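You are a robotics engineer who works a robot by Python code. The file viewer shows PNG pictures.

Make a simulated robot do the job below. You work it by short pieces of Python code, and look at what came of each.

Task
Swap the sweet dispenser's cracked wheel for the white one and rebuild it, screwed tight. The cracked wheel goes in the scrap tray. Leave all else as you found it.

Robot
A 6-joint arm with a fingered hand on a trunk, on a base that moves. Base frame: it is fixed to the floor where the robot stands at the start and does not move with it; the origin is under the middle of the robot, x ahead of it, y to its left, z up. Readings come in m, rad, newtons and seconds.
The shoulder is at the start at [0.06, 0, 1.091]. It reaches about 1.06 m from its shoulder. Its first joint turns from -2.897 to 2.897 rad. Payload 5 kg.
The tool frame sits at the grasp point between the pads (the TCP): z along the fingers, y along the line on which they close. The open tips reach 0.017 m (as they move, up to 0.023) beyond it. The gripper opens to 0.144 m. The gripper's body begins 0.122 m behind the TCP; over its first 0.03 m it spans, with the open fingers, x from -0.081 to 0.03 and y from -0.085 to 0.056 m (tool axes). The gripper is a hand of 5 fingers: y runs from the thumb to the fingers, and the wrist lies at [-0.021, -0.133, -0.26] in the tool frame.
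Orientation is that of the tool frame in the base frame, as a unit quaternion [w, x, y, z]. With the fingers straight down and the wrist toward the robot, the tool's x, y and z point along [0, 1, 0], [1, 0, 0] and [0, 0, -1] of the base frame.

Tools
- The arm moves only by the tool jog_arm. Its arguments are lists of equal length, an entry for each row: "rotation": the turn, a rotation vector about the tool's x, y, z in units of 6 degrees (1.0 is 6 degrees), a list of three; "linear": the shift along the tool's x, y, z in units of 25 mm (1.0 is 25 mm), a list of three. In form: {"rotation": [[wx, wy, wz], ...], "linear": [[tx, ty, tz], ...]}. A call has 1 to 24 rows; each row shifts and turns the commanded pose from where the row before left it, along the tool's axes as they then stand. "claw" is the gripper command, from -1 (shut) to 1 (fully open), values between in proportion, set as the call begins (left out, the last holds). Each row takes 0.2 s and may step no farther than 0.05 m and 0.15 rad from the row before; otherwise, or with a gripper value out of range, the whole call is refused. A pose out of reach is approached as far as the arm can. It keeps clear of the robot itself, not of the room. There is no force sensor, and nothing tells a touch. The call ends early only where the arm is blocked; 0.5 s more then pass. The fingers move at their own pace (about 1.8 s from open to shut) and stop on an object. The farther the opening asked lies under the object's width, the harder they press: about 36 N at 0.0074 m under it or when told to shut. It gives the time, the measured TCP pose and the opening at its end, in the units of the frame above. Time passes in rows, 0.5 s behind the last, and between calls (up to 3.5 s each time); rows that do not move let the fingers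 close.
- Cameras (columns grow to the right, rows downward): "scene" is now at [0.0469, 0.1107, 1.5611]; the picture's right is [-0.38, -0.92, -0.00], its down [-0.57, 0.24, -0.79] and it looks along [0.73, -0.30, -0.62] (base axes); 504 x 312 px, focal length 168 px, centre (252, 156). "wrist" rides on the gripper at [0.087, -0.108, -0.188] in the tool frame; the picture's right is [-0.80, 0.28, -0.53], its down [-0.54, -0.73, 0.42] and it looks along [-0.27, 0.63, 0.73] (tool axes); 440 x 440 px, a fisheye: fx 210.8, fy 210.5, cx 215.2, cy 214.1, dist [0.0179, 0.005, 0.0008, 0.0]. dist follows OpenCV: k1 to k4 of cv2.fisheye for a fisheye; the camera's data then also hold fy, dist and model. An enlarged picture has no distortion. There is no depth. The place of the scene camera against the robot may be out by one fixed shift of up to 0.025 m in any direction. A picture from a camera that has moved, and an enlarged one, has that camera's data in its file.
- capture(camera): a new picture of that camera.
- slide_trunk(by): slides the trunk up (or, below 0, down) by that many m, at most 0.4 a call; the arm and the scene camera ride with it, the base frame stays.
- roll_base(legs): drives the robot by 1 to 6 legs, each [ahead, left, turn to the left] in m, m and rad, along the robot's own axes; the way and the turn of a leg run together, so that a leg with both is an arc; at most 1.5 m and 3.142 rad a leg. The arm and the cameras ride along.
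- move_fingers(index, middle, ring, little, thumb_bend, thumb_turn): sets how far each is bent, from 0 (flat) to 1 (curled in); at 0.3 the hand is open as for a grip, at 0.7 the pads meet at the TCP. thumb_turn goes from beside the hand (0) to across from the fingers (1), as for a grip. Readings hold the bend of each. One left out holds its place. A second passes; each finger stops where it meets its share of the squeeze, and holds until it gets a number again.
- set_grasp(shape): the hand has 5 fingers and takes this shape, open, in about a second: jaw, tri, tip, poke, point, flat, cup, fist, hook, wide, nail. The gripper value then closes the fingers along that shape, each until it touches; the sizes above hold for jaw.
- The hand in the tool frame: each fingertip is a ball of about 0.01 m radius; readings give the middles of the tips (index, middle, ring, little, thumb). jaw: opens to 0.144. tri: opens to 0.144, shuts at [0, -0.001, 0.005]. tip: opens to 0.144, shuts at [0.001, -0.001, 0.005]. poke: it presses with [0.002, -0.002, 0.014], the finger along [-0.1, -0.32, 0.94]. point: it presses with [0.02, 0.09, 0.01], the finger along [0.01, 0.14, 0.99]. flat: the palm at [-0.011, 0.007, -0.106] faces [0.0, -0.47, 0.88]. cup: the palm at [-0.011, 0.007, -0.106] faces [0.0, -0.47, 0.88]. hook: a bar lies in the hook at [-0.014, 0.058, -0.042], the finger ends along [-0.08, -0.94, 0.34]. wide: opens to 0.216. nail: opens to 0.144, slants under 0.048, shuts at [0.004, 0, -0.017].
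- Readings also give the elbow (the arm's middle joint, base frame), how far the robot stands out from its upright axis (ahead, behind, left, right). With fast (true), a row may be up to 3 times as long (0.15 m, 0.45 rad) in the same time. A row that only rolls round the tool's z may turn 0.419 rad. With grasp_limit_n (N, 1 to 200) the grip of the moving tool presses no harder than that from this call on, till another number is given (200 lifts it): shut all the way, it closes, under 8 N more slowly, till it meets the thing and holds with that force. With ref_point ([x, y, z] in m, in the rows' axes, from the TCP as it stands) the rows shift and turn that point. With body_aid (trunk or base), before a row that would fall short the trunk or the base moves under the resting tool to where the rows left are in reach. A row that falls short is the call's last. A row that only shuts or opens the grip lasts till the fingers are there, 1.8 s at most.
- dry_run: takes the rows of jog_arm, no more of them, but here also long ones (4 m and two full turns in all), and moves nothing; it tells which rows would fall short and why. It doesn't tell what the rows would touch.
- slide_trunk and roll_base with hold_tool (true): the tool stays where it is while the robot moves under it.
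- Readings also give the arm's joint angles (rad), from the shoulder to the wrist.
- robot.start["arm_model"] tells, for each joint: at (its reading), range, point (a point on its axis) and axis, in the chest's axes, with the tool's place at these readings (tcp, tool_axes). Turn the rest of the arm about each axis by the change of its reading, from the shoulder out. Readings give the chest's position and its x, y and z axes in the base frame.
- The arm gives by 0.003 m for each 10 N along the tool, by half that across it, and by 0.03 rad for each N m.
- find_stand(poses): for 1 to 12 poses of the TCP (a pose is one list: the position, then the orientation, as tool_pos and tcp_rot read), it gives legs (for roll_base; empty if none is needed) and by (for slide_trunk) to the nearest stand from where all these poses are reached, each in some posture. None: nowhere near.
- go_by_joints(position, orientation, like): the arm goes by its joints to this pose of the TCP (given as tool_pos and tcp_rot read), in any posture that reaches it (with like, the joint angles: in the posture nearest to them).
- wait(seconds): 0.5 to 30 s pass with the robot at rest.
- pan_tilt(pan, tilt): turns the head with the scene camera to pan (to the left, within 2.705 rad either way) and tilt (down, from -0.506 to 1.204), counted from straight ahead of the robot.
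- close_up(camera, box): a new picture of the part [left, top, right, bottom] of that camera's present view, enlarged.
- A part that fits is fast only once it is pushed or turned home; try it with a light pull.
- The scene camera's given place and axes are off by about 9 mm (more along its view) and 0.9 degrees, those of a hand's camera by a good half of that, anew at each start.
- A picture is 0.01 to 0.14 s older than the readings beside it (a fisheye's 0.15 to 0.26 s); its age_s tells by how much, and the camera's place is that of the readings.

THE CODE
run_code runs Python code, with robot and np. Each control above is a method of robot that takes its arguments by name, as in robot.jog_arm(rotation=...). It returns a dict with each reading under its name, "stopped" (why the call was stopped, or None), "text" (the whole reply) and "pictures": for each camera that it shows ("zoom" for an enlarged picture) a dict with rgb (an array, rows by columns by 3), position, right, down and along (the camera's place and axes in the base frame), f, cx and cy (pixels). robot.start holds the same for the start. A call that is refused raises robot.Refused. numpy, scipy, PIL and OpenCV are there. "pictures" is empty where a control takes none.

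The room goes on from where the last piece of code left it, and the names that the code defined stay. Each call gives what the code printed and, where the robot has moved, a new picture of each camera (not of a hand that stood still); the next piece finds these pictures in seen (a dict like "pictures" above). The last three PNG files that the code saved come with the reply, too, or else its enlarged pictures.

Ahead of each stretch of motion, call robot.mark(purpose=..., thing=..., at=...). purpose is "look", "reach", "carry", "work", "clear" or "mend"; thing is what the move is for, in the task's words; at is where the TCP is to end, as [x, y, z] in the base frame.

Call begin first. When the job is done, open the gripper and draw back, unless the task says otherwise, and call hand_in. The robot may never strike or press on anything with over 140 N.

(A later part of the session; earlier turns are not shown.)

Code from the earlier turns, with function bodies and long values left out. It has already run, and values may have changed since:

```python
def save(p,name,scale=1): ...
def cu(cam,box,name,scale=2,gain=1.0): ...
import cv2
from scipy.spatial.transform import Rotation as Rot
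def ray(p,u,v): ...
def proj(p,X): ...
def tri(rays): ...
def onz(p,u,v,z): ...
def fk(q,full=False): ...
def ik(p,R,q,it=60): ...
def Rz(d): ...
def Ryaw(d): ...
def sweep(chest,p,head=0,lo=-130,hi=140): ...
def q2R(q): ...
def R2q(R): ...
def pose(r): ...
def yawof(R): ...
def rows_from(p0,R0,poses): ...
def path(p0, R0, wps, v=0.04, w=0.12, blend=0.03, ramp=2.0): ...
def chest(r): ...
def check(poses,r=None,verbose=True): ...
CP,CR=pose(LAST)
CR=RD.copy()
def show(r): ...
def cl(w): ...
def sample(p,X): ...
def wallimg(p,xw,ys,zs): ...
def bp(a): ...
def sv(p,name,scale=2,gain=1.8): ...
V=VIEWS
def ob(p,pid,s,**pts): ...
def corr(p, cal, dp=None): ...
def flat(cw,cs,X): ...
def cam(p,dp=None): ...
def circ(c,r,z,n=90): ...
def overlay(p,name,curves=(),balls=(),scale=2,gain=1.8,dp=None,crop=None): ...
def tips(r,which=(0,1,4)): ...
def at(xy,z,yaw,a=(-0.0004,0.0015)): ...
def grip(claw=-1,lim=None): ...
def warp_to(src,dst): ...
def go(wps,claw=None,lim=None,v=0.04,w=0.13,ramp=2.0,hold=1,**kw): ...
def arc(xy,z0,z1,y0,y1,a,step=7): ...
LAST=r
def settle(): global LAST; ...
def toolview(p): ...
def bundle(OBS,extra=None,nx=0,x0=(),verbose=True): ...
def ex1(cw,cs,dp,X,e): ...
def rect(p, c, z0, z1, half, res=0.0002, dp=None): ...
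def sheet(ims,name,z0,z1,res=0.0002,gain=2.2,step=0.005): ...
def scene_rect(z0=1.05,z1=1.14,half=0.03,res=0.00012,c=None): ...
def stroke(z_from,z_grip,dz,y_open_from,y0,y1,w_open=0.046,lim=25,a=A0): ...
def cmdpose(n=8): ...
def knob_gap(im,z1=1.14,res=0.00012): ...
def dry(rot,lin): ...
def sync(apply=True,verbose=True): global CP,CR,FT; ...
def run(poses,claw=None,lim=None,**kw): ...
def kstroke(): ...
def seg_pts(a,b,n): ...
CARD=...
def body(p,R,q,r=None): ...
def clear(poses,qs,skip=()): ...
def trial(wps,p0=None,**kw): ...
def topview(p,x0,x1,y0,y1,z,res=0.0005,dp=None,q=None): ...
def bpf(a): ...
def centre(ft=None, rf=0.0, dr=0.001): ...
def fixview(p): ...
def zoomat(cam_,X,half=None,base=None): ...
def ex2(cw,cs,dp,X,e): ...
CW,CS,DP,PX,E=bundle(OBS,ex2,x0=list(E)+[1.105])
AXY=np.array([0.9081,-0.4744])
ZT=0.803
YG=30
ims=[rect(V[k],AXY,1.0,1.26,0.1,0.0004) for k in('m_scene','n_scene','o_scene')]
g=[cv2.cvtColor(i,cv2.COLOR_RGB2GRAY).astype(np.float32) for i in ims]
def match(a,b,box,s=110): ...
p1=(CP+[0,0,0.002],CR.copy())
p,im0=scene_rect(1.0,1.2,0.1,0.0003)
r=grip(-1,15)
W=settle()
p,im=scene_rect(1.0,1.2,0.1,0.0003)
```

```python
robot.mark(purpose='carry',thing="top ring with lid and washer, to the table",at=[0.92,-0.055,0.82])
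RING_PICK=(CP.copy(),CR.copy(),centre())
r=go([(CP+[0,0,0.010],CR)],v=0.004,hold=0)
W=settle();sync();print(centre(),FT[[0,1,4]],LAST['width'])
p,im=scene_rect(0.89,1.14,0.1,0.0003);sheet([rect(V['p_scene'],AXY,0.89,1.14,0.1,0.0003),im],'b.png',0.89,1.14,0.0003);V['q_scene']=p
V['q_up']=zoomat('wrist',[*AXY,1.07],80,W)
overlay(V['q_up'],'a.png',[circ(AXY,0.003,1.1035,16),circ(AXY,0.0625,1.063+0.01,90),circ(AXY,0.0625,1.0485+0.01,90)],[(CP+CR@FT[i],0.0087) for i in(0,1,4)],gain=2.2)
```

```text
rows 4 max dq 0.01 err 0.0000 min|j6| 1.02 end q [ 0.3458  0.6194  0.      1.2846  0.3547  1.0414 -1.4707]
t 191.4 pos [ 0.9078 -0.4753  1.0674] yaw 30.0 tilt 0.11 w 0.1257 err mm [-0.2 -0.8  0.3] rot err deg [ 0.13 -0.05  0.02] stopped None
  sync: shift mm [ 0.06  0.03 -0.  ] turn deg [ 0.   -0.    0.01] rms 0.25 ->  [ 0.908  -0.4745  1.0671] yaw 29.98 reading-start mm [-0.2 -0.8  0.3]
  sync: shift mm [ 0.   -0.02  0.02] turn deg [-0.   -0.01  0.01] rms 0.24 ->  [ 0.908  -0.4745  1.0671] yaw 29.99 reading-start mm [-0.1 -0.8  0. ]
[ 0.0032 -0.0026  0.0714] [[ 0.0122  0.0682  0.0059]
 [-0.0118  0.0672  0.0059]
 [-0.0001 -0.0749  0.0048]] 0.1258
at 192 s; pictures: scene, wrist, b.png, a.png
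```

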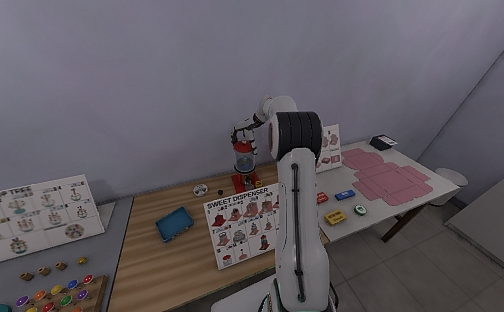

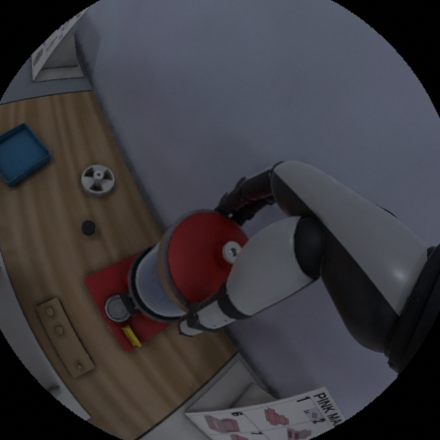

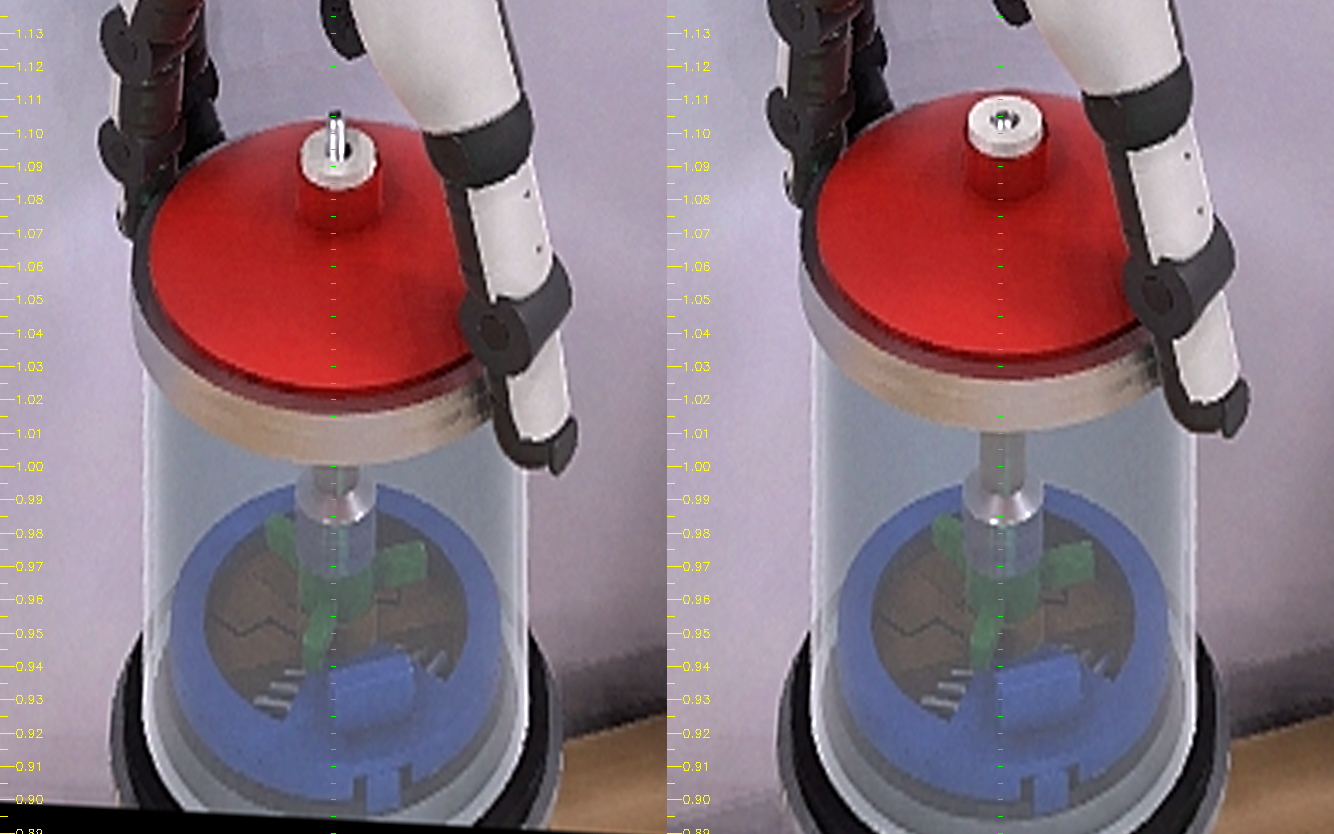

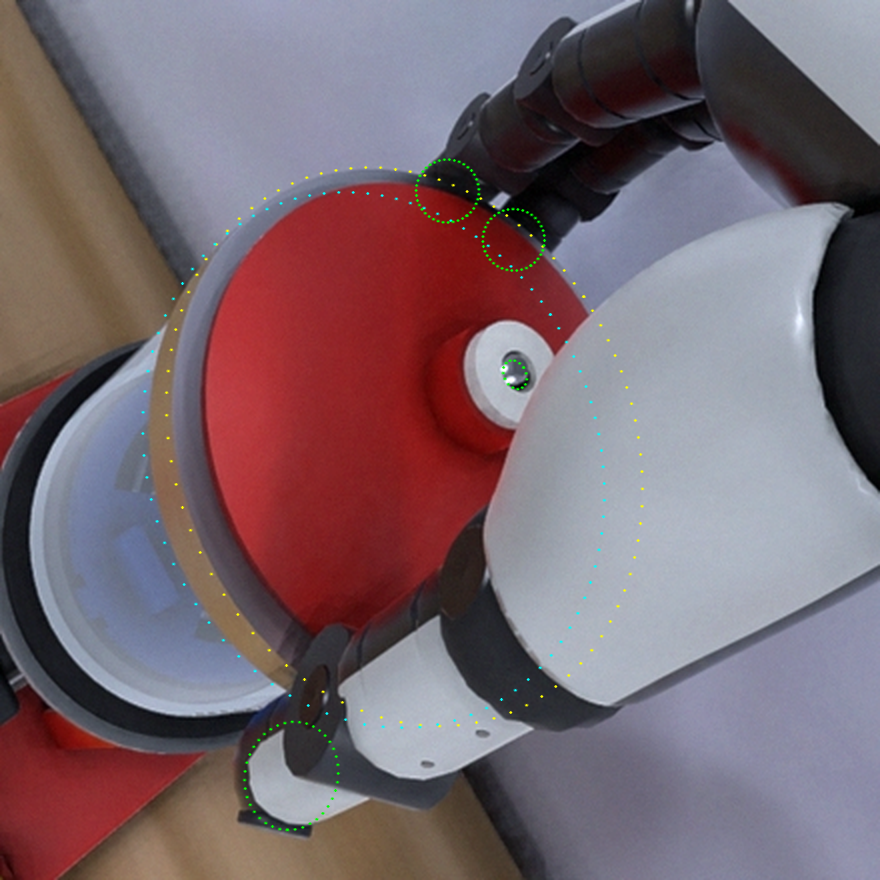

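```python
def Rp(yaw,th): return Ryaw(yaw)@Rot.from_euler('y',th,degrees=True).as_matrix()
print(Rp(-90,60))
def trial2(wps,p0=None,q0=None,**kw):
    pp=path(*(p0 or (CP,CR)),wps,**kw)
    r=dict(LAST)
    if q0 is not None:r['joint angles']=q0
    mx,me,m6,qs=check(pp,r,verbose=False)
    return pp,qs,'rows %d dq %.2f err %.4f j6 %.2f'%(len(pp),mx,me,m6)
ZG=0.988
for yaw in (-90,-105,-120):
  for th in (55,60,65):
    R=Rp(yaw,th);P=np.r_[AXY,ZG];pre=P-0.11*R[:,2]
    wps=[(np.r_[AXY,1.14],Ryaw(30)),(np.array([0.85,-0.42,1.16]),Rp(-40,10)),(pre+[0,0,0.05],Rp(yaw+10,th-10)),(pre,R)]
    pp,qs,s=trial2(wps,w=0.14)
    pp2,qs2,s2=trial2([(P,R),(P+[0,0,0.2],R)],(pre,R),qs[-1])
    print(yaw,th,s,clear(pp,qs,('disp',)),'|',s2,clear(pp2,qs2,('disp',)),np.round(qs2[-1],2))
    if th==60:
      for nm,xy,y2 in [('B2',(0.78,-0.23),yaw),('C',(0.92,-0.04),-90),('C',(0.92,-0.04),-70),('D',(0.58,0.03),-80),('D',(0.58,0.03),-60)]:
        R2=Rp(y2,th);Pk=np.r_[xy,ZT+ZG-0.925]
        pp3,qs3,s3=trial2([(np.r_[xy,1.15],R2),(Pk,R2),(Pk-0.11*R2[:,2],R2)],(P+[0,0,0.2],R),qs2[-1])
        print('     ',nm,y2,s3,clear(pp3,qs3,('disp',)),np.round(qs3[-1],2))
```

```text
[[ 0.5    0.     0.866]
 [ 0.    -1.     0.   ]
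 [ 0.866  0.    -0.5  ]]
-90 55 rows 20 dq 0.41 err 0.1404 j6 0.44 {'card': 0.042, 'wall': 0.03} | rows 9 dq 0.12 err 0.1523 j6 0.75 {'card': 0.037, 'wall': 0.16} [-0.    0.2   0.    1.92 -1.68  0.76  2.84]
-90 60 rows 21 dq 0.48 err 0.2015 j6 0.37 {'card': 0.018, 'wall': 0.03} | rows 9 dq 0.12 err 0.2046 j6 0.76 {'card': 0.013, 'wall': 0.164} [-0.    0.2   0.    1.97 -1.87  0.76  3.  ]
      B2 -90 rows 18 dq 0.10 err 0.2451 j6 0.79 {'card': -0.039, 'wall': 0.174} [-0.77  0.57  0.    2.4  -1.96  1.36  3.  ]
      C -90 rows 22 dq 0.14 err 0.0850 j6 0.80 {'card': 0.168, 'wall': 0.165} [-0.85  0.93  0.    1.58 -1.75  1.47  3.  ]
      C -70 rows 22 dq 0.14 err 0.1880 j6 0.78 {'card': 0.093, 'wall': 0.165} [-0.71  0.74  0.    1.98 -2.18  1.17  3.  ]
      D -80 rows 26 dq 0.10 err 0.1819 j6 0.79 {'card': 0.073, 'wall': 0.176} [-1.52  0.7   0.    2.08 -1.46  1.61  3.  ]
      D -60 rows 26 dq 0.11 err 0.2607 j6 0.77 {'card': 0.071, 'wall': 0.177} [-1.49  0.54  0.    2.47 -1.8   1.39  3.  ]
-90 65 rows 21 dq 0.61 err 0.2488 j6 0.32 {'card': -0.005, 'wall': 0.03} | rows 9 dq 0.12 err 0.2485 j6 0.79 {'card': -0.013, 'wall': 0.168} [-0.    0.2   0.    2.02 -2.06  0.79  3.  ]
-105 55 rows 22 dq 0.30 err 0.0705 j6 0.64 {'card': 0.054, 'wall': 0.03} | rows 9 dq 0.11 err 0.0808 j6 1.08 {'card': 0.055, 'wall': 0.144} [-0.11  0.31  0.    1.76 -1.62  1.13  2.75]
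-105 60 rows 22 dq 0.34 err 0.1243 j6 0.58 {'card': 0.027, 'wall': 0.03} | rows 9 dq 0.11 err 0.1290 j6 1.11 {'card': 0.029, 'wall': 0.148} [-0.11  0.31  0.    1.82 -1.74  1.13  2.92]
      B2 -105 rows 18 dq 0.09 err 0.1819 j6 1.16 {'card': -0.012, 'wall': 0.158} [-0.85  0.69  0.    2.11 -1.63  1.51  3.  ]
      C -90 rows 22 dq 0.14 err 0.0850 j6 1.15 {'card': 0.168, 'wall': 0.149} [-0.85  0.93  0.    1.58 -1.75  1.47  3.  ]
      C -70 rows 22 dq 0.14 err 0.1880 j6 1.05 {'card': 0.093, 'wall': 0.15} [-0.71  0.74  0.    1.98 -2.18  1.17  3.  ]
      D -80 rows 26 dq 0.10 err 0.1819 j6 1.14 {'card': 0.074, 'wall': 0.161} [-1.52  0.7   0.    2.08 -1.46  1.61  3.  ]
      D -60 rows 26 dq 0.11 err 0.2607 j6 1.13 {'card': 0.072, 'wall': 0.162} [-1.49  0.54  0.    2.47 -1.8   1.39  3.  ]
-105 65 rows 23 dq 0.37 err 0.1723 j6 0.53 {'card': -0.001, 'wall': 0.03} | rows 9 dq 0.11 err 0.1730 j6 1.14 {'card': 0.0, 'wall': 0.152} [-0.12  0.32  0.    1.87 -1.86  1.14  3.  ]
-120 55 rows 24 dq 0.28 err 0.0199 j6 0.67 {'card': 0.079, 'wall': 0.03} | rows 9 dq 0.09 err 0.0252 j6 1.36 {'card': 0.091, 'wall': 0.124} [-0.17  0.47  0.    1.53 -1.61  1.5   2.65]
-120 60 rows 24 dq 0.31 err 0.0637 j6 0.67 {'card': 0.061, 'wall': 0.03} | rows 9 dq 0.10 err 0.0658 j6 1.39 {'card': 0.066, 'wall': 0.128} [-0.18  0.47  0.    1.59 -1.7   1.49  2.78]
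      B2 -120 rows 18 dq 0.09 err 0.1207 j6 1.52 {'card': 0.029, 'wall': 0.137} [-0.84  0.83  0.    1.78 -1.48  1.74  3.  ]
      C -90 rows 22 dq 0.14 err 0.0850 j6 1.42 {'card': 0.168, 'wall': 0.13} [-0.85  0.93  0.    1.58 -1.75  1.47  3.  ]
      C -70 rows 22 dq 0.14 err 0.1880 j6 1.05 {'card': 0.093, 'wall': 0.131} [-0.71  0.74  0.    1.98 -2.18  1.17  3.  ]
      D -80 rows 26 dq 0.10 err 0.1819 j6 1.49 {'card': 0.074, 'wall': 0.141} [-1.52  0.7   0.    2.08 -1.46  1.61  3.  ]
      D -60 rows 26 dq 0.12 err 0.2607 j6 1.36 {'card': 0.073, 'wall': 0.142} [-1.49  0.54  0.    2.47 -1.8   1.39  3.  ]
-120 65 rows 24 dq 0.33 err 0.1043 j6 0.65 {'card': 0.034, 'wall': 0.03} | rows 9 dq 0.10 err 0.1046 j6 1.43 {'card': 0.038, 'wall': 0.131} [-0.19  0.48  0.    1.63 -1.78  1.49  2.91]
at 192 s; pictures: none, as the robot has not moved
```

```python
rng=np.random.default_rng(1)
def allik(p,R,c,n=14):
    sols=[]
    az=np.arctan2(p[1]-c[1],p[0]-c[0]-0.06)
    for j5,j6,j7 in [(-1.5,1.2,2.0),(1.5,1.2,-2.0),(1.5,-1.2,2.0),(-1.5,-1.2,-2.0),(0,1.2,0),(0,-1.2,0),(-2,1.2,-2.5),(2,1.2,2.5),(2,-1.2,-2.5),(-2,-1.2,2.5)]:
        q,e,_=ik(p-c,R,[-az,0.6,0,1.6,j5,j6,j7],40)
        if e<1e-4 and not any(np.abs(q-s).max()<0.02 for s in sols): sols.append(q)
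    return sols
def fake(c): return {'chest position':c,'chest axes':np.eye(3)}
def clear1(p,R,q,c):
    B=body(p,R,q,fake(c));X=np.array([b[0] for b in B]);rr=np.array([b[1] for b in B])
    return round(float((np.linalg.norm(X[:,None]-CARD[None],axis=2).min(1)-rr).min()),3),round(float(((1.022+0.0416*(X[:,1]+0.48))-X[:,0]-rr).min()),3)
c=np.array([0.144,-0.3415,1.1603])
th=58
for yaw in (-150,-140,-130,-120,-105,-60,-45,-30,-15,0):
    R=Rp(yaw,th);P=np.r_[AXY,ZG]
    print(yaw,[(np.round(q[[0,4,5,6]],2).tolist(),clear1(P,R,q,c)) for q in allik(P,R,c)])
for nm,xy in [('B2',(0.78,-0.23)),('C',(0.92,-0.04)),('D',(0.58,0.03)),('F',(0.85,-0.66))]:
  print(nm)
  for yaw in (-170,-150,-130,-110,-90,-60,-30,0):
    R=Rp(yaw,th);P=np.r_[xy,ZT+ZG-0.925]
    print('  ',yaw,[(np.round(q[[0,4,5,6]],2).tolist(),clear1(P,R,q,c)) for q in allik(P,R,c)])
```

```text
-150 [([-0.19, -1.69, 2.05, 2.71], (0.126, 0.052)), ([-0.19, 2.83, -2.05, 0.95], (0.126, 0.052))]
-140 [([-0.2, -1.65, 1.78, 2.9], (0.133, 0.08)), ([-0.2, 2.61, -1.78, 0.86], (0.133, 0.08))]
-130 [([-0.19, 2.39, -1.56, 0.81], (0.119, 0.108))]
-120 [([-0.17, 2.16, -1.36, 0.79], (0.098, 0.126))]
-105 [([-0.11, 1.76, -1.11, 0.81], (0.062, 0.147)), ([-0.11, -1.98, 1.11, -2.93], (0.062, 0.147))]
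-60 [([0.3, 2.81, 0.71, -2.03], (0.006, 0.156)), ([0.3, 0.03, -0.71, 1.48], (0.007, 0.156))]
-45 [([0.43, 2.18, 0.76, -1.7], (0.015, 0.137)), ([0.43, -0.57, -0.76, 1.84], (0.015, 0.137))]
-30 [([0.52, -1.02, -0.91, 2.16], (0.039, 0.111)), ([0.52, 1.64, 0.91, -1.46], (0.04, 0.111))]
-15 [([0.56, -1.3, -1.14, 2.42], (0.074, 0.082)), ([0.56, 1.22, 1.14, -1.34], (0.074, 0.082))]
0 [([0.57, -1.45, -1.42, 2.66], (0.102, 0.053)), ([0.57, 0.88, 1.42, -1.3], (0.102, 0.053))]
B2
   -170 []
   -150 [([-0.58, -1.52, 2.24, 2.97], (0.1, 0.19))]
   -130 [([-0.64, 2.77, -1.79, 1.22], (0.107, 0.246))]
   -110 [([-0.66, 2.34, -1.48, 1.19], (0.081, 0.279)), ([-0.66, -1.66, 1.48, -2.81], (0.081, 0.279))]
   -90 [([-0.62, 1.82, -1.29, 1.3], (0.02, 0.301)), ([-0.62, -2.04, 1.29, -2.56], (0.02, 0.301))]
   -60 [([-0.34, 0.92, -1.29, 1.54], (-0.033, 0.295))]
   -30 [([0.07, 2.39, 1.24, -2.24], (-0.035, 0.25)), ([0.07, -0.06, -1.24, 1.59], (-0.035, 0.25))]
   0 [([0.27, 1.54, 1.19, -1.92], (-0.032, 0.191)), ([0.27, -0.95, -1.19, 1.88], (-0.032, 0.191))]
C
   -170 []
   -150 []
   -130 []
   -110 [([-0.75, -1.71, 1.95, 2.65], (0.128, 0.146)), ([-0.75, 2.71, -1.95, 0.78], (0.128, 0.146))]
   -90 [([-0.73, 2.2, -1.4, 0.79], (0.161, 0.169))]
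   -60 [([-0.59, 1.32, -0.97, 1.0], (0.083, 0.162)), ([-0.59, -2.34, 0.97, -2.66], (0.083, 0.162))]
   -30 [([-0.33, 0.23, -0.82, 1.42], (-0.01, 0.117))]
   0 [([-0.12, 1.84, 0.88, -1.59], (0.05, 0.059)), ([-0.12, -0.84, -0.88, 2.01], (0.05, 0.059))]
D
   -170 []
   -150 []
   -130 [([-1.14, -2.79, -2.38, 1.67], (0.248, 0.457))]
   -110 []
   -90 [([-1.29, 2.64, -1.63, 1.28], (0.171, 0.512)), ([-1.29, -1.47, 1.63, -2.83], (0.171, 0.512))]
   -60 [([-1.29, 1.94, -1.33, 1.4], (0.12, 0.505)), ([-1.29, -1.95, 1.33, -2.49], (0.12, 0.505))]
   -30 [([-1.02, 1.08, -1.4, 1.66], (0.085, 0.46)), ([-1.02, -2.86, 1.4, -2.28], (0.085, 0.46))]
   0 [([-0.52, 2.42, 1.41, -2.35], (0.022, 0.402)), ([-0.52, 0.09, -1.41, 1.59], (0.022, 0.402))]
F
   -170 [([0.09, -1.73, 2.17, 2.64], (-0.001, 0.034))]
   -150 [([0.08, 2.43, -1.59, 0.92], (0.076, 0.102))]
   -130 [([0.12, 1.92, -1.25, 0.97], (0.042, 0.158)), ([0.12, -1.91, 1.25, -2.86], (0.042, 0.158))]
   -110 [([0.24, 1.31, -1.06, 1.14], (-0.007, 0.191)), ([0.24, -2.4, 1.06, -2.57], (-0.007, 0.191))]
   -90 [([0.42, 0.63, -0.98, 1.35], (-0.043, 0.213))]
   -60 [([0.7, 2.25, 0.93, -1.92], (-0.017, 0.207)), ([0.7, -0.4, -0.93, 1.72], (-0.017, 0.207))]
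   -30 [([0.83, -1.22, -1.14, 2.26], (0.072, 0.162)), ([0.83, 1.3, 1.14, -1.5], (0.072, 0.162))]
   0 []
at 192 s; pictures: none, as the robot has not moved
```

```python
HAND=[]
for x in(0.012,-0.012): HAND+=[([x,0.079,0.006],.01),([x,0.070,-0.018],.012),([x,0.066,-0.034],.011),([x,0.062,-0.05],.013),([x,0.051,-0.074],.012),([x,0.04,-0.098],.017)]
HAND+=[([0,-0.082,0.003],.011),([0,-0.072,-0.025],.014),([0,-0.067,-0.045],.012),([0,-0.062,-0.066],.017),([0,-0.045,-0.095],.027),
 ([-0.035,-0.01,-0.079],.01),([-0.036,0.005,-0.062],.012),([-0.037,0.032,-0.047],.013),([-0.055,0.003,-0.07],.012),([-0.06,0.03,-0.062],.013),([0.01,0.0,-0.125],.022),([-0.04,0.0,-0.125],.022)]
HX=np.array([h[0] for h in HAND]);HR=np.array([h[1] for h in HAND])
PROF=[(0.068,0.80,0.922),(0.058,0.922,1.0485),(0.0625,1.0485,1.063),(0.057,1.063,1.067),(0.045,1.067,1.073),(0.03,1.073,1.079),(0.013,1.079,1.094),(0.003,1.094,1.105)]
def handclear(poses,c=None,dz=0,prof=None):
    c=AXY if c is None else c;out=[]
    for p,R in poses:
        X=p+HX@R.T;r=np.linalg.norm(X[:,:2]-c,axis=1)
        d=np.min([np.hypot(np.maximum(r-r0,0),np.maximum(np.maximum(z0+dz-X[:,2],X[:,2]-z1-dz),0)) for r0,z0,z1 in (prof or PROF)],0)-HR
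        w=((1.022+0.0416*(X[:,1]+0.48))-X[:,0]-HR).min()
        out.append((round(d.min()*1000),int(d.argmin()),round(w*1000)))
    return out
TH=58;YP=-10;ZG=0.995;AP=np.array([0,-0.0005,0.0102])
def slant(xy,z,yaw,th=TH,back=0.0,a=None):
    R=Rp(yaw,th);return (np.r_[xy,z]-R@(AP if a is None else a)-back*R[:,2],R)
def sv_(s,z,yaw,th):
    return (np.r_[AXY,z]-s*np.array([-np.sin(np.radians(yaw)),np.cos(np.radians(yaw)),0]),Rp(yaw,th))
wps=[sv_(0,1.078,28,0),sv_(0.035,1.085,18,18),sv_(0.06,1.06,5,42),slant(AXY,ZG,YP,back=0.06),(*slant(AXY,ZG,YP),0.02)]
pp,qs,s=trial2(wps,(np.r_[CP[:2],1.057],CR),w=0.12,v=0.03);print(s,clear(pp,qs,('disp',)));print(handclear(pp))
Pg=slant(AXY,ZG,YP)
for xy,y2 in [((0.92,-0.04),0),((0.92,0.02),0),((0.92,0.02),10),((0.91,0.06),0),((0.92,0.02),-10)]:
    zp=ZT+ZG-0.925
    w2=[slant(AXY,ZG+0.2,YP),slant([0.91,-0.30],ZG+0.2,YP/2),slant(xy,1.05,y2),slant(xy,zp,y2),slant(xy,zp,y2,back=0.1)]
    pp3,qs3,s3=trial2(w2,Pg,qs[-1]);print(xy,y2,s3,clear(pp3,qs3,('disp',)),clear(pp3[-10:],qs3[-10:]),np.round(qs3[-4],2))
```

```text
rows 15 dq 0.12 err 0.0000 j6 1.03 {'card': 0.093, 'wall': 0.019}
[(7, 0, 30), (10, 0, 26), (12, 0, 20), (16, 0, 16), (16, 0, 15), (15, 0, 15), (15, 0, 16), (18, 0, 17), (19, 0, 21), (20, 0, 25), (21, 0, 30), (18, 1, 30), (12, 1, 28), (5, 1, 26), (3, 1, 25)]
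(0.92, -0.04) 0 rows 25 dq 0.10 err 0.0000 j6 0.79 {'card': 0.06, 'wall': 0.054} {'card': 0.06, 'wall': 0.054, 'disp': 0.045} [-0.1   1.    0.    1.53  1.79  0.88 -1.55]
(0.92, 0.02) 0 rows 27 dq 0.11 err 0.0000 j6 0.70 {'card': 0.056, 'wall': 0.057} {'card': 0.056, 'wall': 0.057, 'disp': 0.09} [-0.2   1.01  0.    1.49  1.9   0.81 -1.55]
(0.92, 0.02) 10 rows 27 dq 0.08 err 0.0000 j6 0.88 {'card': 0.075, 'wall': 0.023} {'card': 0.075, 'wall': 0.023, 'disp': 0.045} [-0.15  1.1   0.    1.31  1.55  0.92 -1.37]
(0.91, 0.06) 0 rows 27 dq 0.12 err 0.0000 j6 0.64 {'card': 0.049, 'wall': 0.068} {'card': 0.049, 'wall': 0.069, 'disp': 0.129} [-0.27  1.01  0.    1.5   2.    0.77 -1.57]
(0.92, 0.02) -10 rows 27 dq 0.14 err 0.0000 j6 0.54 {'card': 0.031, 'wall': 0.068} {'card': 0.031, 'wall': 0.079, 'disp': 0.146} [-0.26  0.95  0.    1.63  2.3   0.75 -1.76]
at 192 s; pictures: none, as the robot has not moved
```

```python
robot.mark(purpose='mend',thing="top ring, back on the tube",at=[*AXY,1.0565])
r=go([(np.r_[CP[:2],1.0566],CR)],v=0.004,hold=0)
r=grip(cl(0.14))
p,im=scene_rect(0.89,1.14,0.1,0.0003);sheet([rect(V['p_scene'],AXY,0.89,1.14,0.1,0.0003),im],'c.png',0.89,1.14,0.0003)
print(FT[[0,1,4]])
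```

```text
rows 4 max dq 0.01 err 0.0000 min|j6| 1.02 end q [ 0.3456  0.6277  0.      1.2975  0.3714  1.0208 -1.481 ]
t 193.2 pos [ 0.9077 -0.4727  1.0579] yaw 30.0 tilt 0.11 w 0.1251 err mm [-0.3  1.8  1.3] rot err deg [ 0.13 -0.04  0.01] stopped None
  sync: shift mm [ 0.04  0.07 -0.12] turn deg [0.05 0.01 0.  ] rms 0.26 ->  [ 0.9081 -0.4745  1.0565] yaw 29.99 reading-start mm [-0.4  1.8  1.4]
t 194.6 pos [ 0.9086 -0.4742  1.0562] yaw 30.0 tilt 0.11 w 0.136 err mm [ 0.5  0.3 -0.3] rot err deg [ 0.09 -0.05  0.  ] stopped None
  sync: shift mm [-0.11 -0.05  0.02] turn deg [-0.   -0.01 -0.01] rms 0.25 ->  [ 0.908  -0.4745  1.0565] yaw 29.98 reading-start mm [ 0.6  0.3 -0.3]
[[ 0.0129  0.0799  0.0051]
 [-0.0121  0.0799  0.0059]
 [-0.0003 -0.0812  0.003 ]]
at 195 s; pictures: scene, wrist, c.png
```

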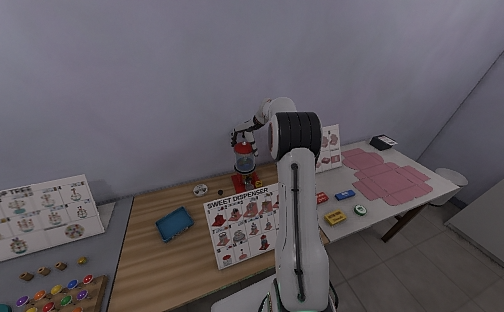

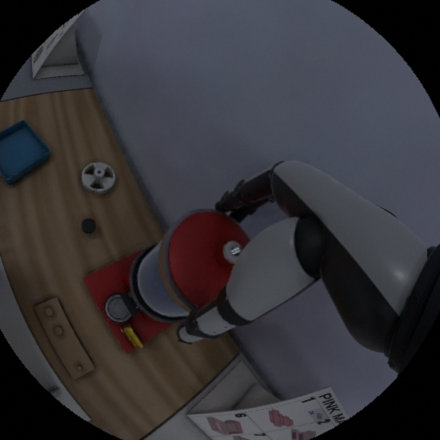

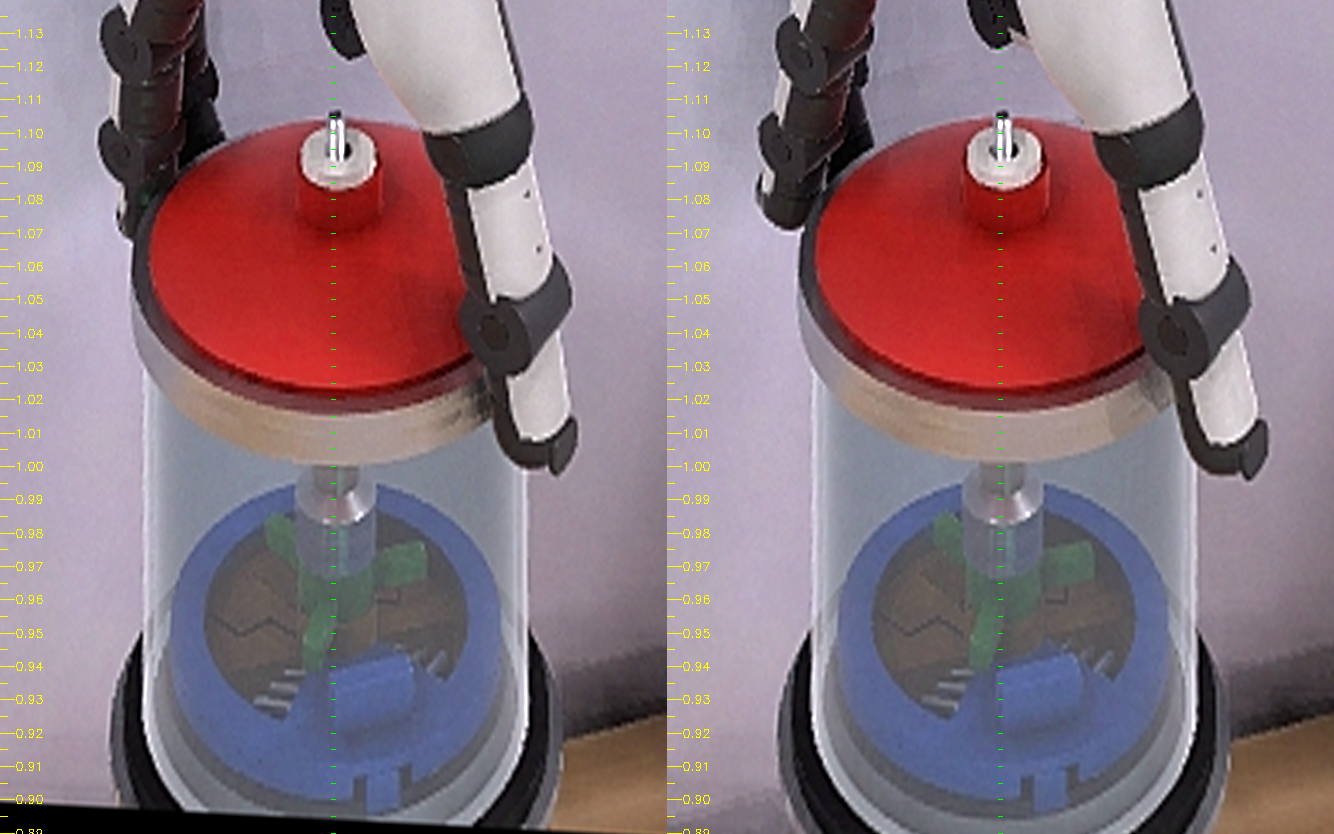

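```python
robot.mark(purpose='reach',thing="clear tube with ring, lid and washer",at=list(slant(AXY,ZG,YP)[0]))
r=go(wps,w=0.12,v=0.03,hold=0)
W=settle();V['r_full']=W
p,im=scene_rect(0.89,1.14,0.11,0.00025);sheet([im],'b.png',0.89,1.14,0.00025);V['r_scene']=p
V['r_open']=zoomat('wrist',[*AXY,1.02],110,W)
def stack_curves(c,dz=0): return [circ(c,0.003,1.1035+dz,16),circ(c,0.011,1.0935+dz,40),circ(c,0.0625,1.063+dz,120),circ(c,0.0625,1.0485+dz,120),circ(c,0.058,0.925+dz,120),circ(c,0.0127,1.0905+dz,40)]
overlay(V['r_open'],'a.png',stack_curves(AXY),[(CP+CR@FT[i],0.0087) for i in(0,1,4)],scale=2.5,gain=2.2)
```

```text
rows 15 max dq 0.12 err 0.0000 min|j6| 1.03 end q [ 0.5745  0.8758  0.      1.3988  1.0731  1.2396 -1.2936]
t 198.8 pos [ 0.9079 -0.4853  1.0003] yaw -10.2 tilt 57.91 w 0.137 err mm [ 0.8 -2.3 -0.1] rot err deg [-0.11 -0.1  -0.17] stopped None
  sync: shift mm [ 0.26 -0.17  0.02] turn deg [-0.03 -0.02  0.  ] rms 0.24 ->  [ 0.9074 -0.4832  1.0004] yaw -10.00 reading-start mm [ 0.5 -2.1 -0.1]
at 199 s; pictures: scene, wrist, b.png, a.png
```

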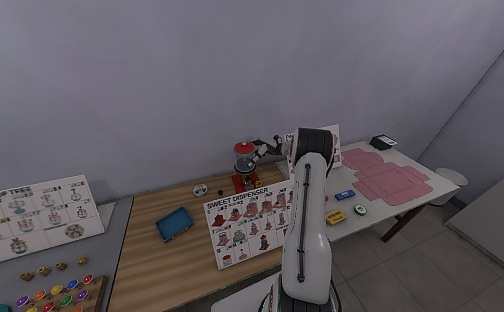

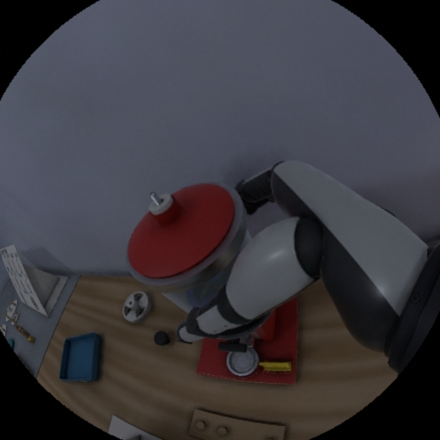

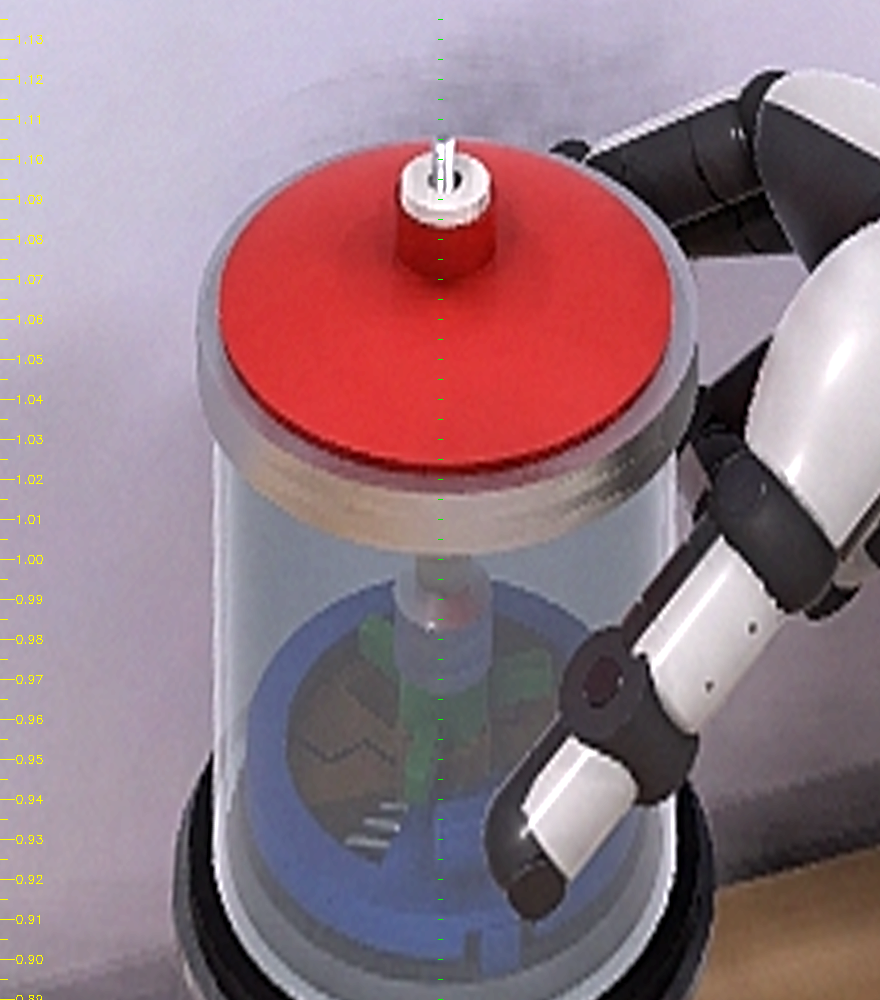

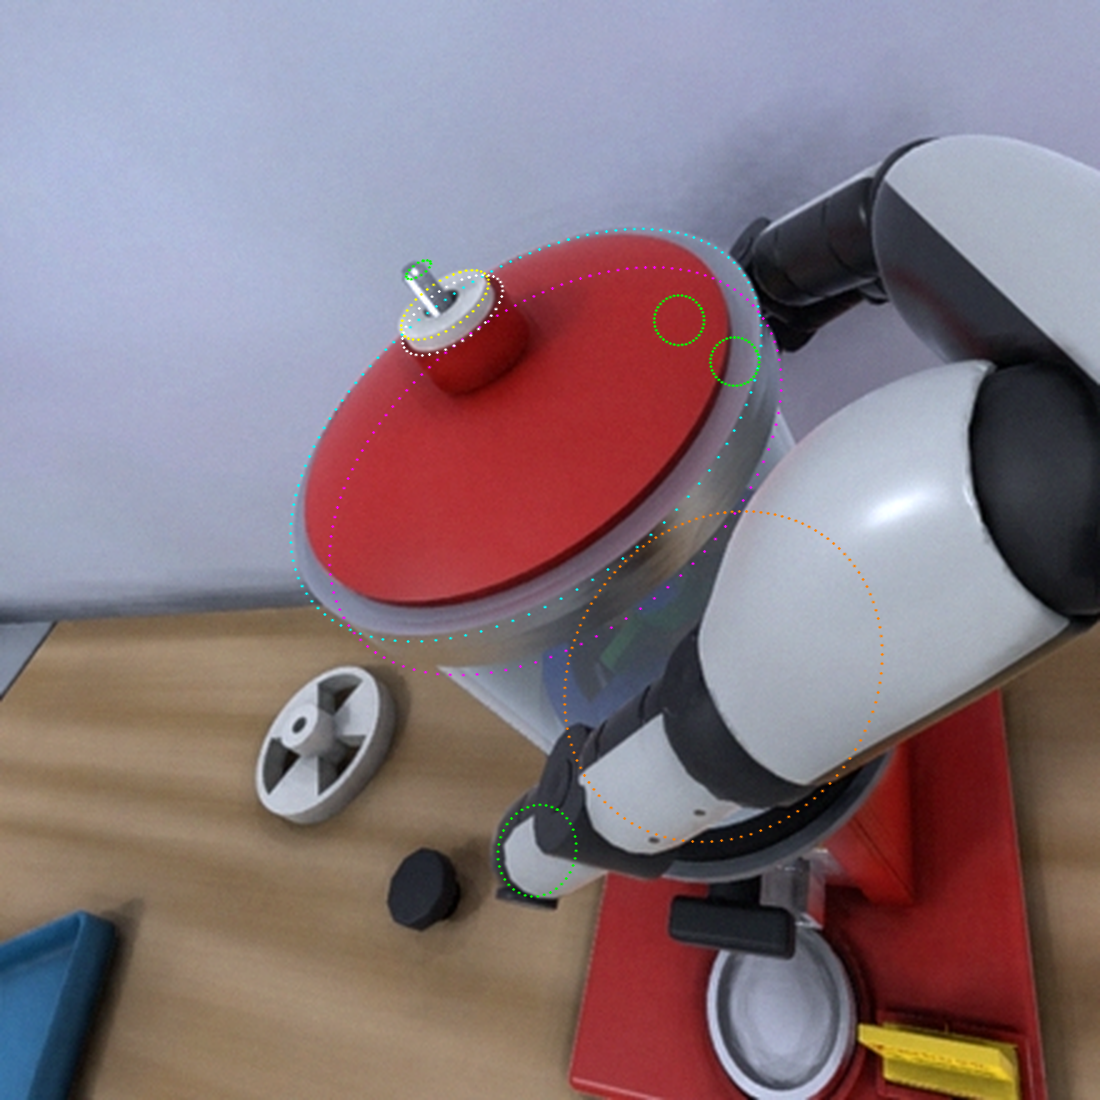

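```python
V['r_wheel']=zoomat('wrist',PX['hub'],30,W);V['r_base']=zoomat('wrist',[0.77,-0.47,0.81],55,W);V['r_top']=zoomat('wrist',[*AXY,1.094],26,W)
r=grip(-1,20)
W=settle();sync();print(FT,LAST['width'],LAST['bend'])
GL_PICK=(CP.copy(),CR.copy(),FT.copy())
p,im=scene_rect(0.89,1.14,0.11,0.00025);sheet([im],'b.png',0.89,1.14,0.00025);V['s_scene']=p
V['s_shut']=zoomat('wrist',[*AXY,1.04],85,W);V['s_top']=zoomat('wrist',[*AXY,1.094],26,W)
overlay(V['s_shut'],'a.png',stack_curves(AXY),[(CP+CR@FT[i],0.0087) for i in(0,1,4)],scale=2.5,gain=2.2)
overlay(V['s_top'],'c.png',stack_curves(AXY),gain=2.2)
```

```text
t 201.0 pos [ 0.9076 -0.4852  1.0001] yaw -10.1 tilt 57.89 w 0.1111 err mm [ 0.2 -2.  -0.3] rot err deg [-0.07  0.06 -0.09] stopped None
  sync: shift mm [-0.07  0.04 -0.05] turn deg [ 0.02  0.01 -0.01] rms 0.23 ->  [ 0.9073 -0.4831  1.0004] yaw -10.01 reading-start mm [ 0.3 -2.1 -0.3]
  sync: shift mm [-0.02  0.07  0.06] turn deg [-0.01 -0.    0.01] rms 0.23 ->  [ 0.9073 -0.4831  1.0004] yaw -10.00 reading-start mm [ 0.4 -3.9  0.1]
[[ 0.013   0.0621  0.006 ]
 [-0.0129  0.059   0.0047]
 [-0.0351 -0.0097 -0.0839]
 [-0.0519 -0.0112 -0.0918]
 [ 0.0009 -0.0639  0.0049]] 0.1059 [0.41, 0.43, 0.99, 1.0, 0.4, 0.99]
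at 202 s; pictures: scene, wrist, b.png, a.png, c.png
```

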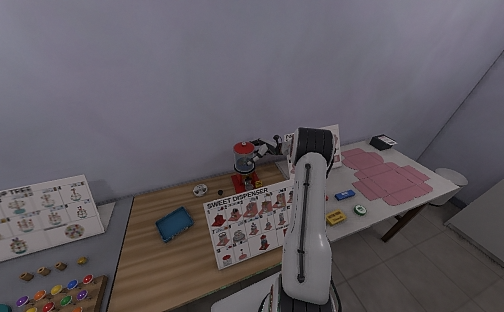

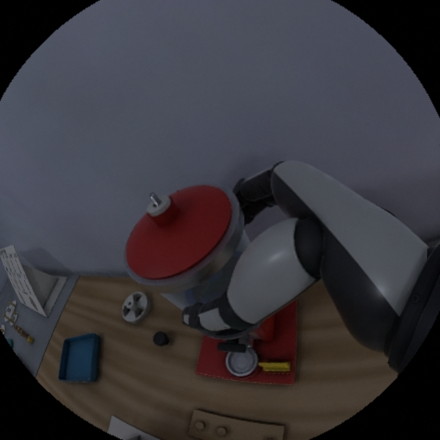

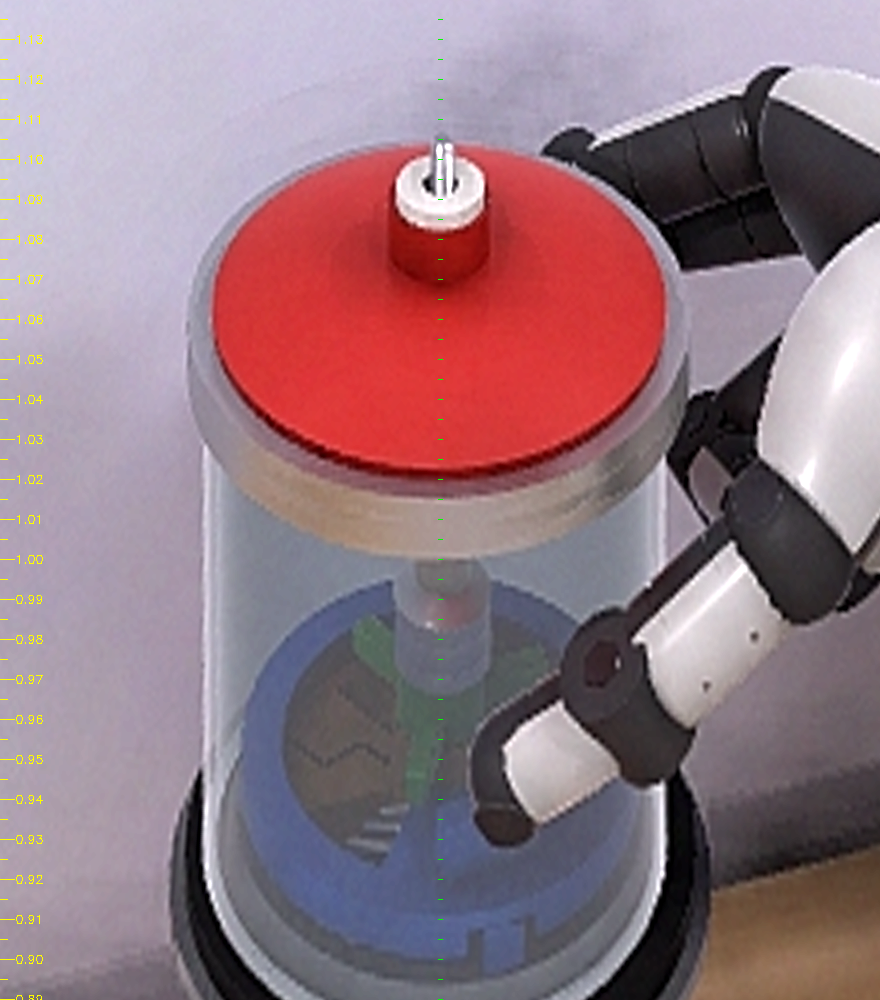

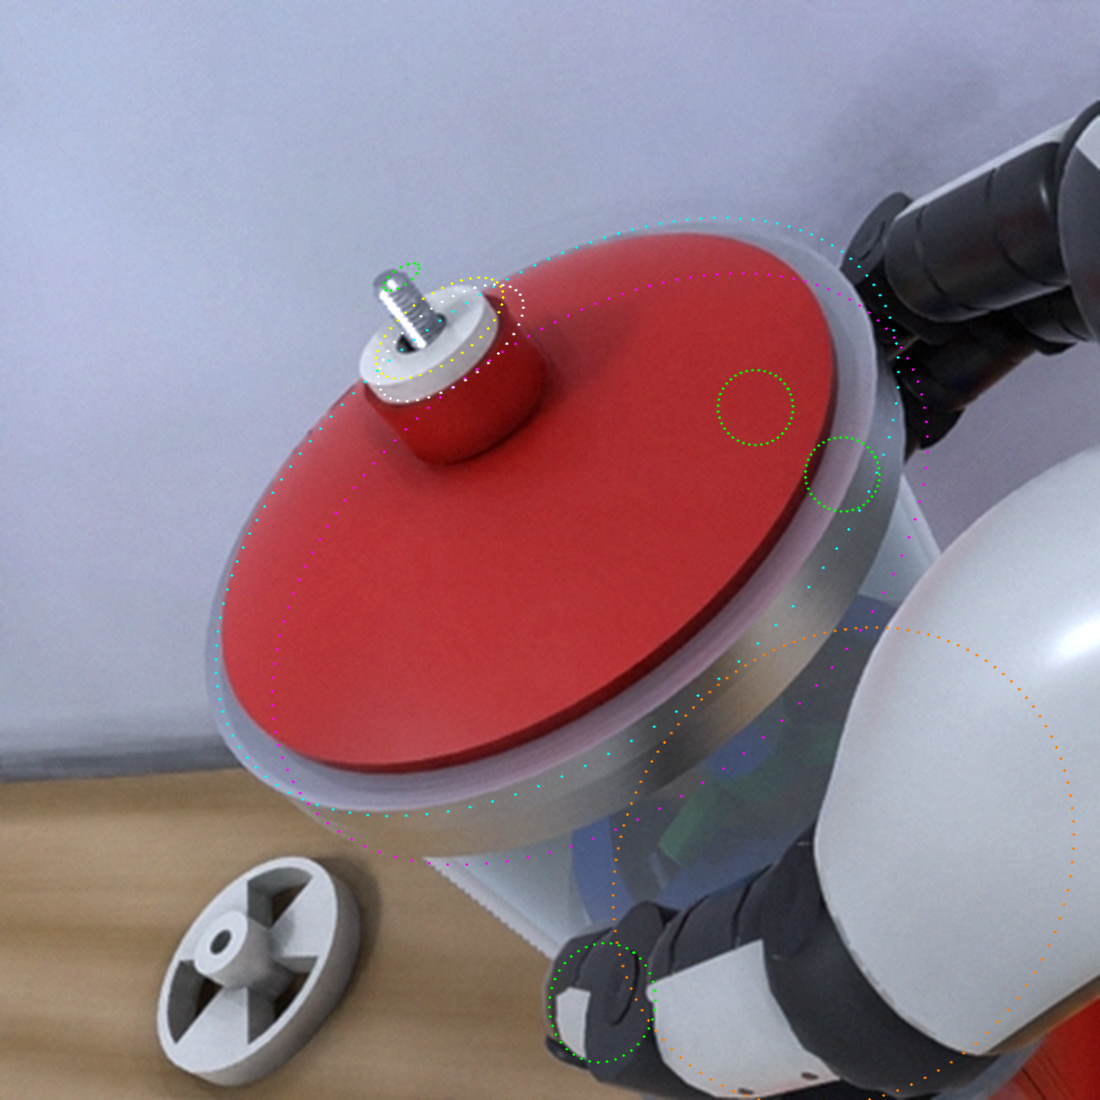

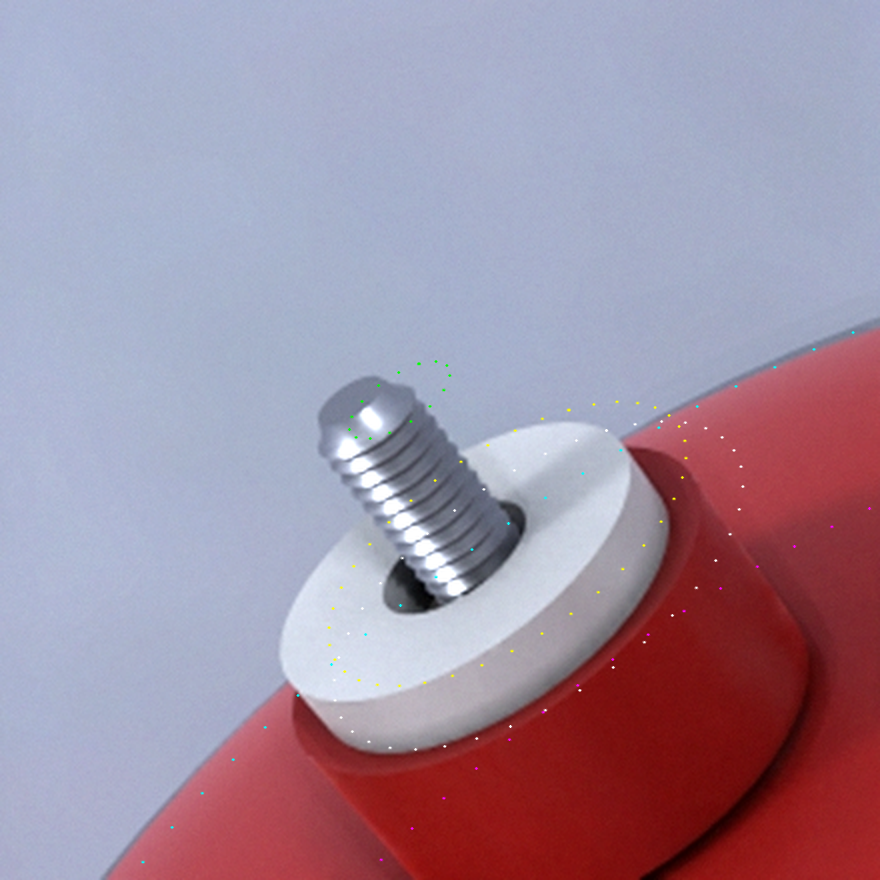

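```python
robot.mark(purpose='carry',thing="clear tube with ring, lid and washer, to the table",at=[0.92,0.0,0.878])
u=np.array([-np.sin(np.radians(YP)),np.cos(np.radians(YP)),0])
r=go([(CP-0.003*u+[0,0,0.002],CR),(CP-0.003*u+[0,0,0.006],CR)],v=0.003,hold=0)
W=settle();sync();print(FT[[0,1,4]],LAST['width'])
p,im=scene_rect(0.87,1.12,0.085,0.00025);sheet([rect(V['r_scene'],AXY,0.87,1.12,0.085,0.00025),im],'b.png',0.87,1.12,0.00025);V['t_scene']=p
V['t_up']=zoomat('wrist',[*AXY,1.046],85,W);V['t_top']=zoomat('wrist',[*AXY,1.097],26,W)
overlay(V['t_up'],'a.png',stack_curves(AXY,0.006),scale=2.5,gain=2.2)
overlay(V['t_top'],'c.png',[circ(AXY,0.003,1.1035,16)]+stack_curves(AXY,0.006)[1:],gain=2.2)
```

```text
rows 4 max dq 0.01 err 0.0000 min|j6| 1.24 end q [ 0.5774  0.8653  0.      1.4029  1.0663  1.2431 -1.2885]
t 202.8 pos [ 0.9073 -0.4856  1.0067] yaw -10.2 tilt 57.93 w 0.1003 err mm [0.6 0.4 0.3] rot err deg [-0.04  0.09 -0.17] stopped None
  sync: shift mm [ 0.16 -0.16 -0.13] turn deg [ 0.03  0.   -0.  ] rms 0.25 ->  [ 0.9069 -0.4862  1.0063] yaw -10.01 reading-start mm [0.4 0.6 0.4]
  sync: shift mm [ 0.  0. -0.] turn deg [ 0. -0. -0.] rms 0.25 ->  [ 0.9069 -0.4862  1.0063] yaw -10.01 reading-start mm [0.5 0.5 0.2]
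[[ 0.012   0.06    0.0062]
 [-0.0132  0.057   0.0049]
 [-0.001  -0.0632  0.0041]] 0.1002
at 203 s; pictures: scene, wrist, b.png, a.png, c.png
```

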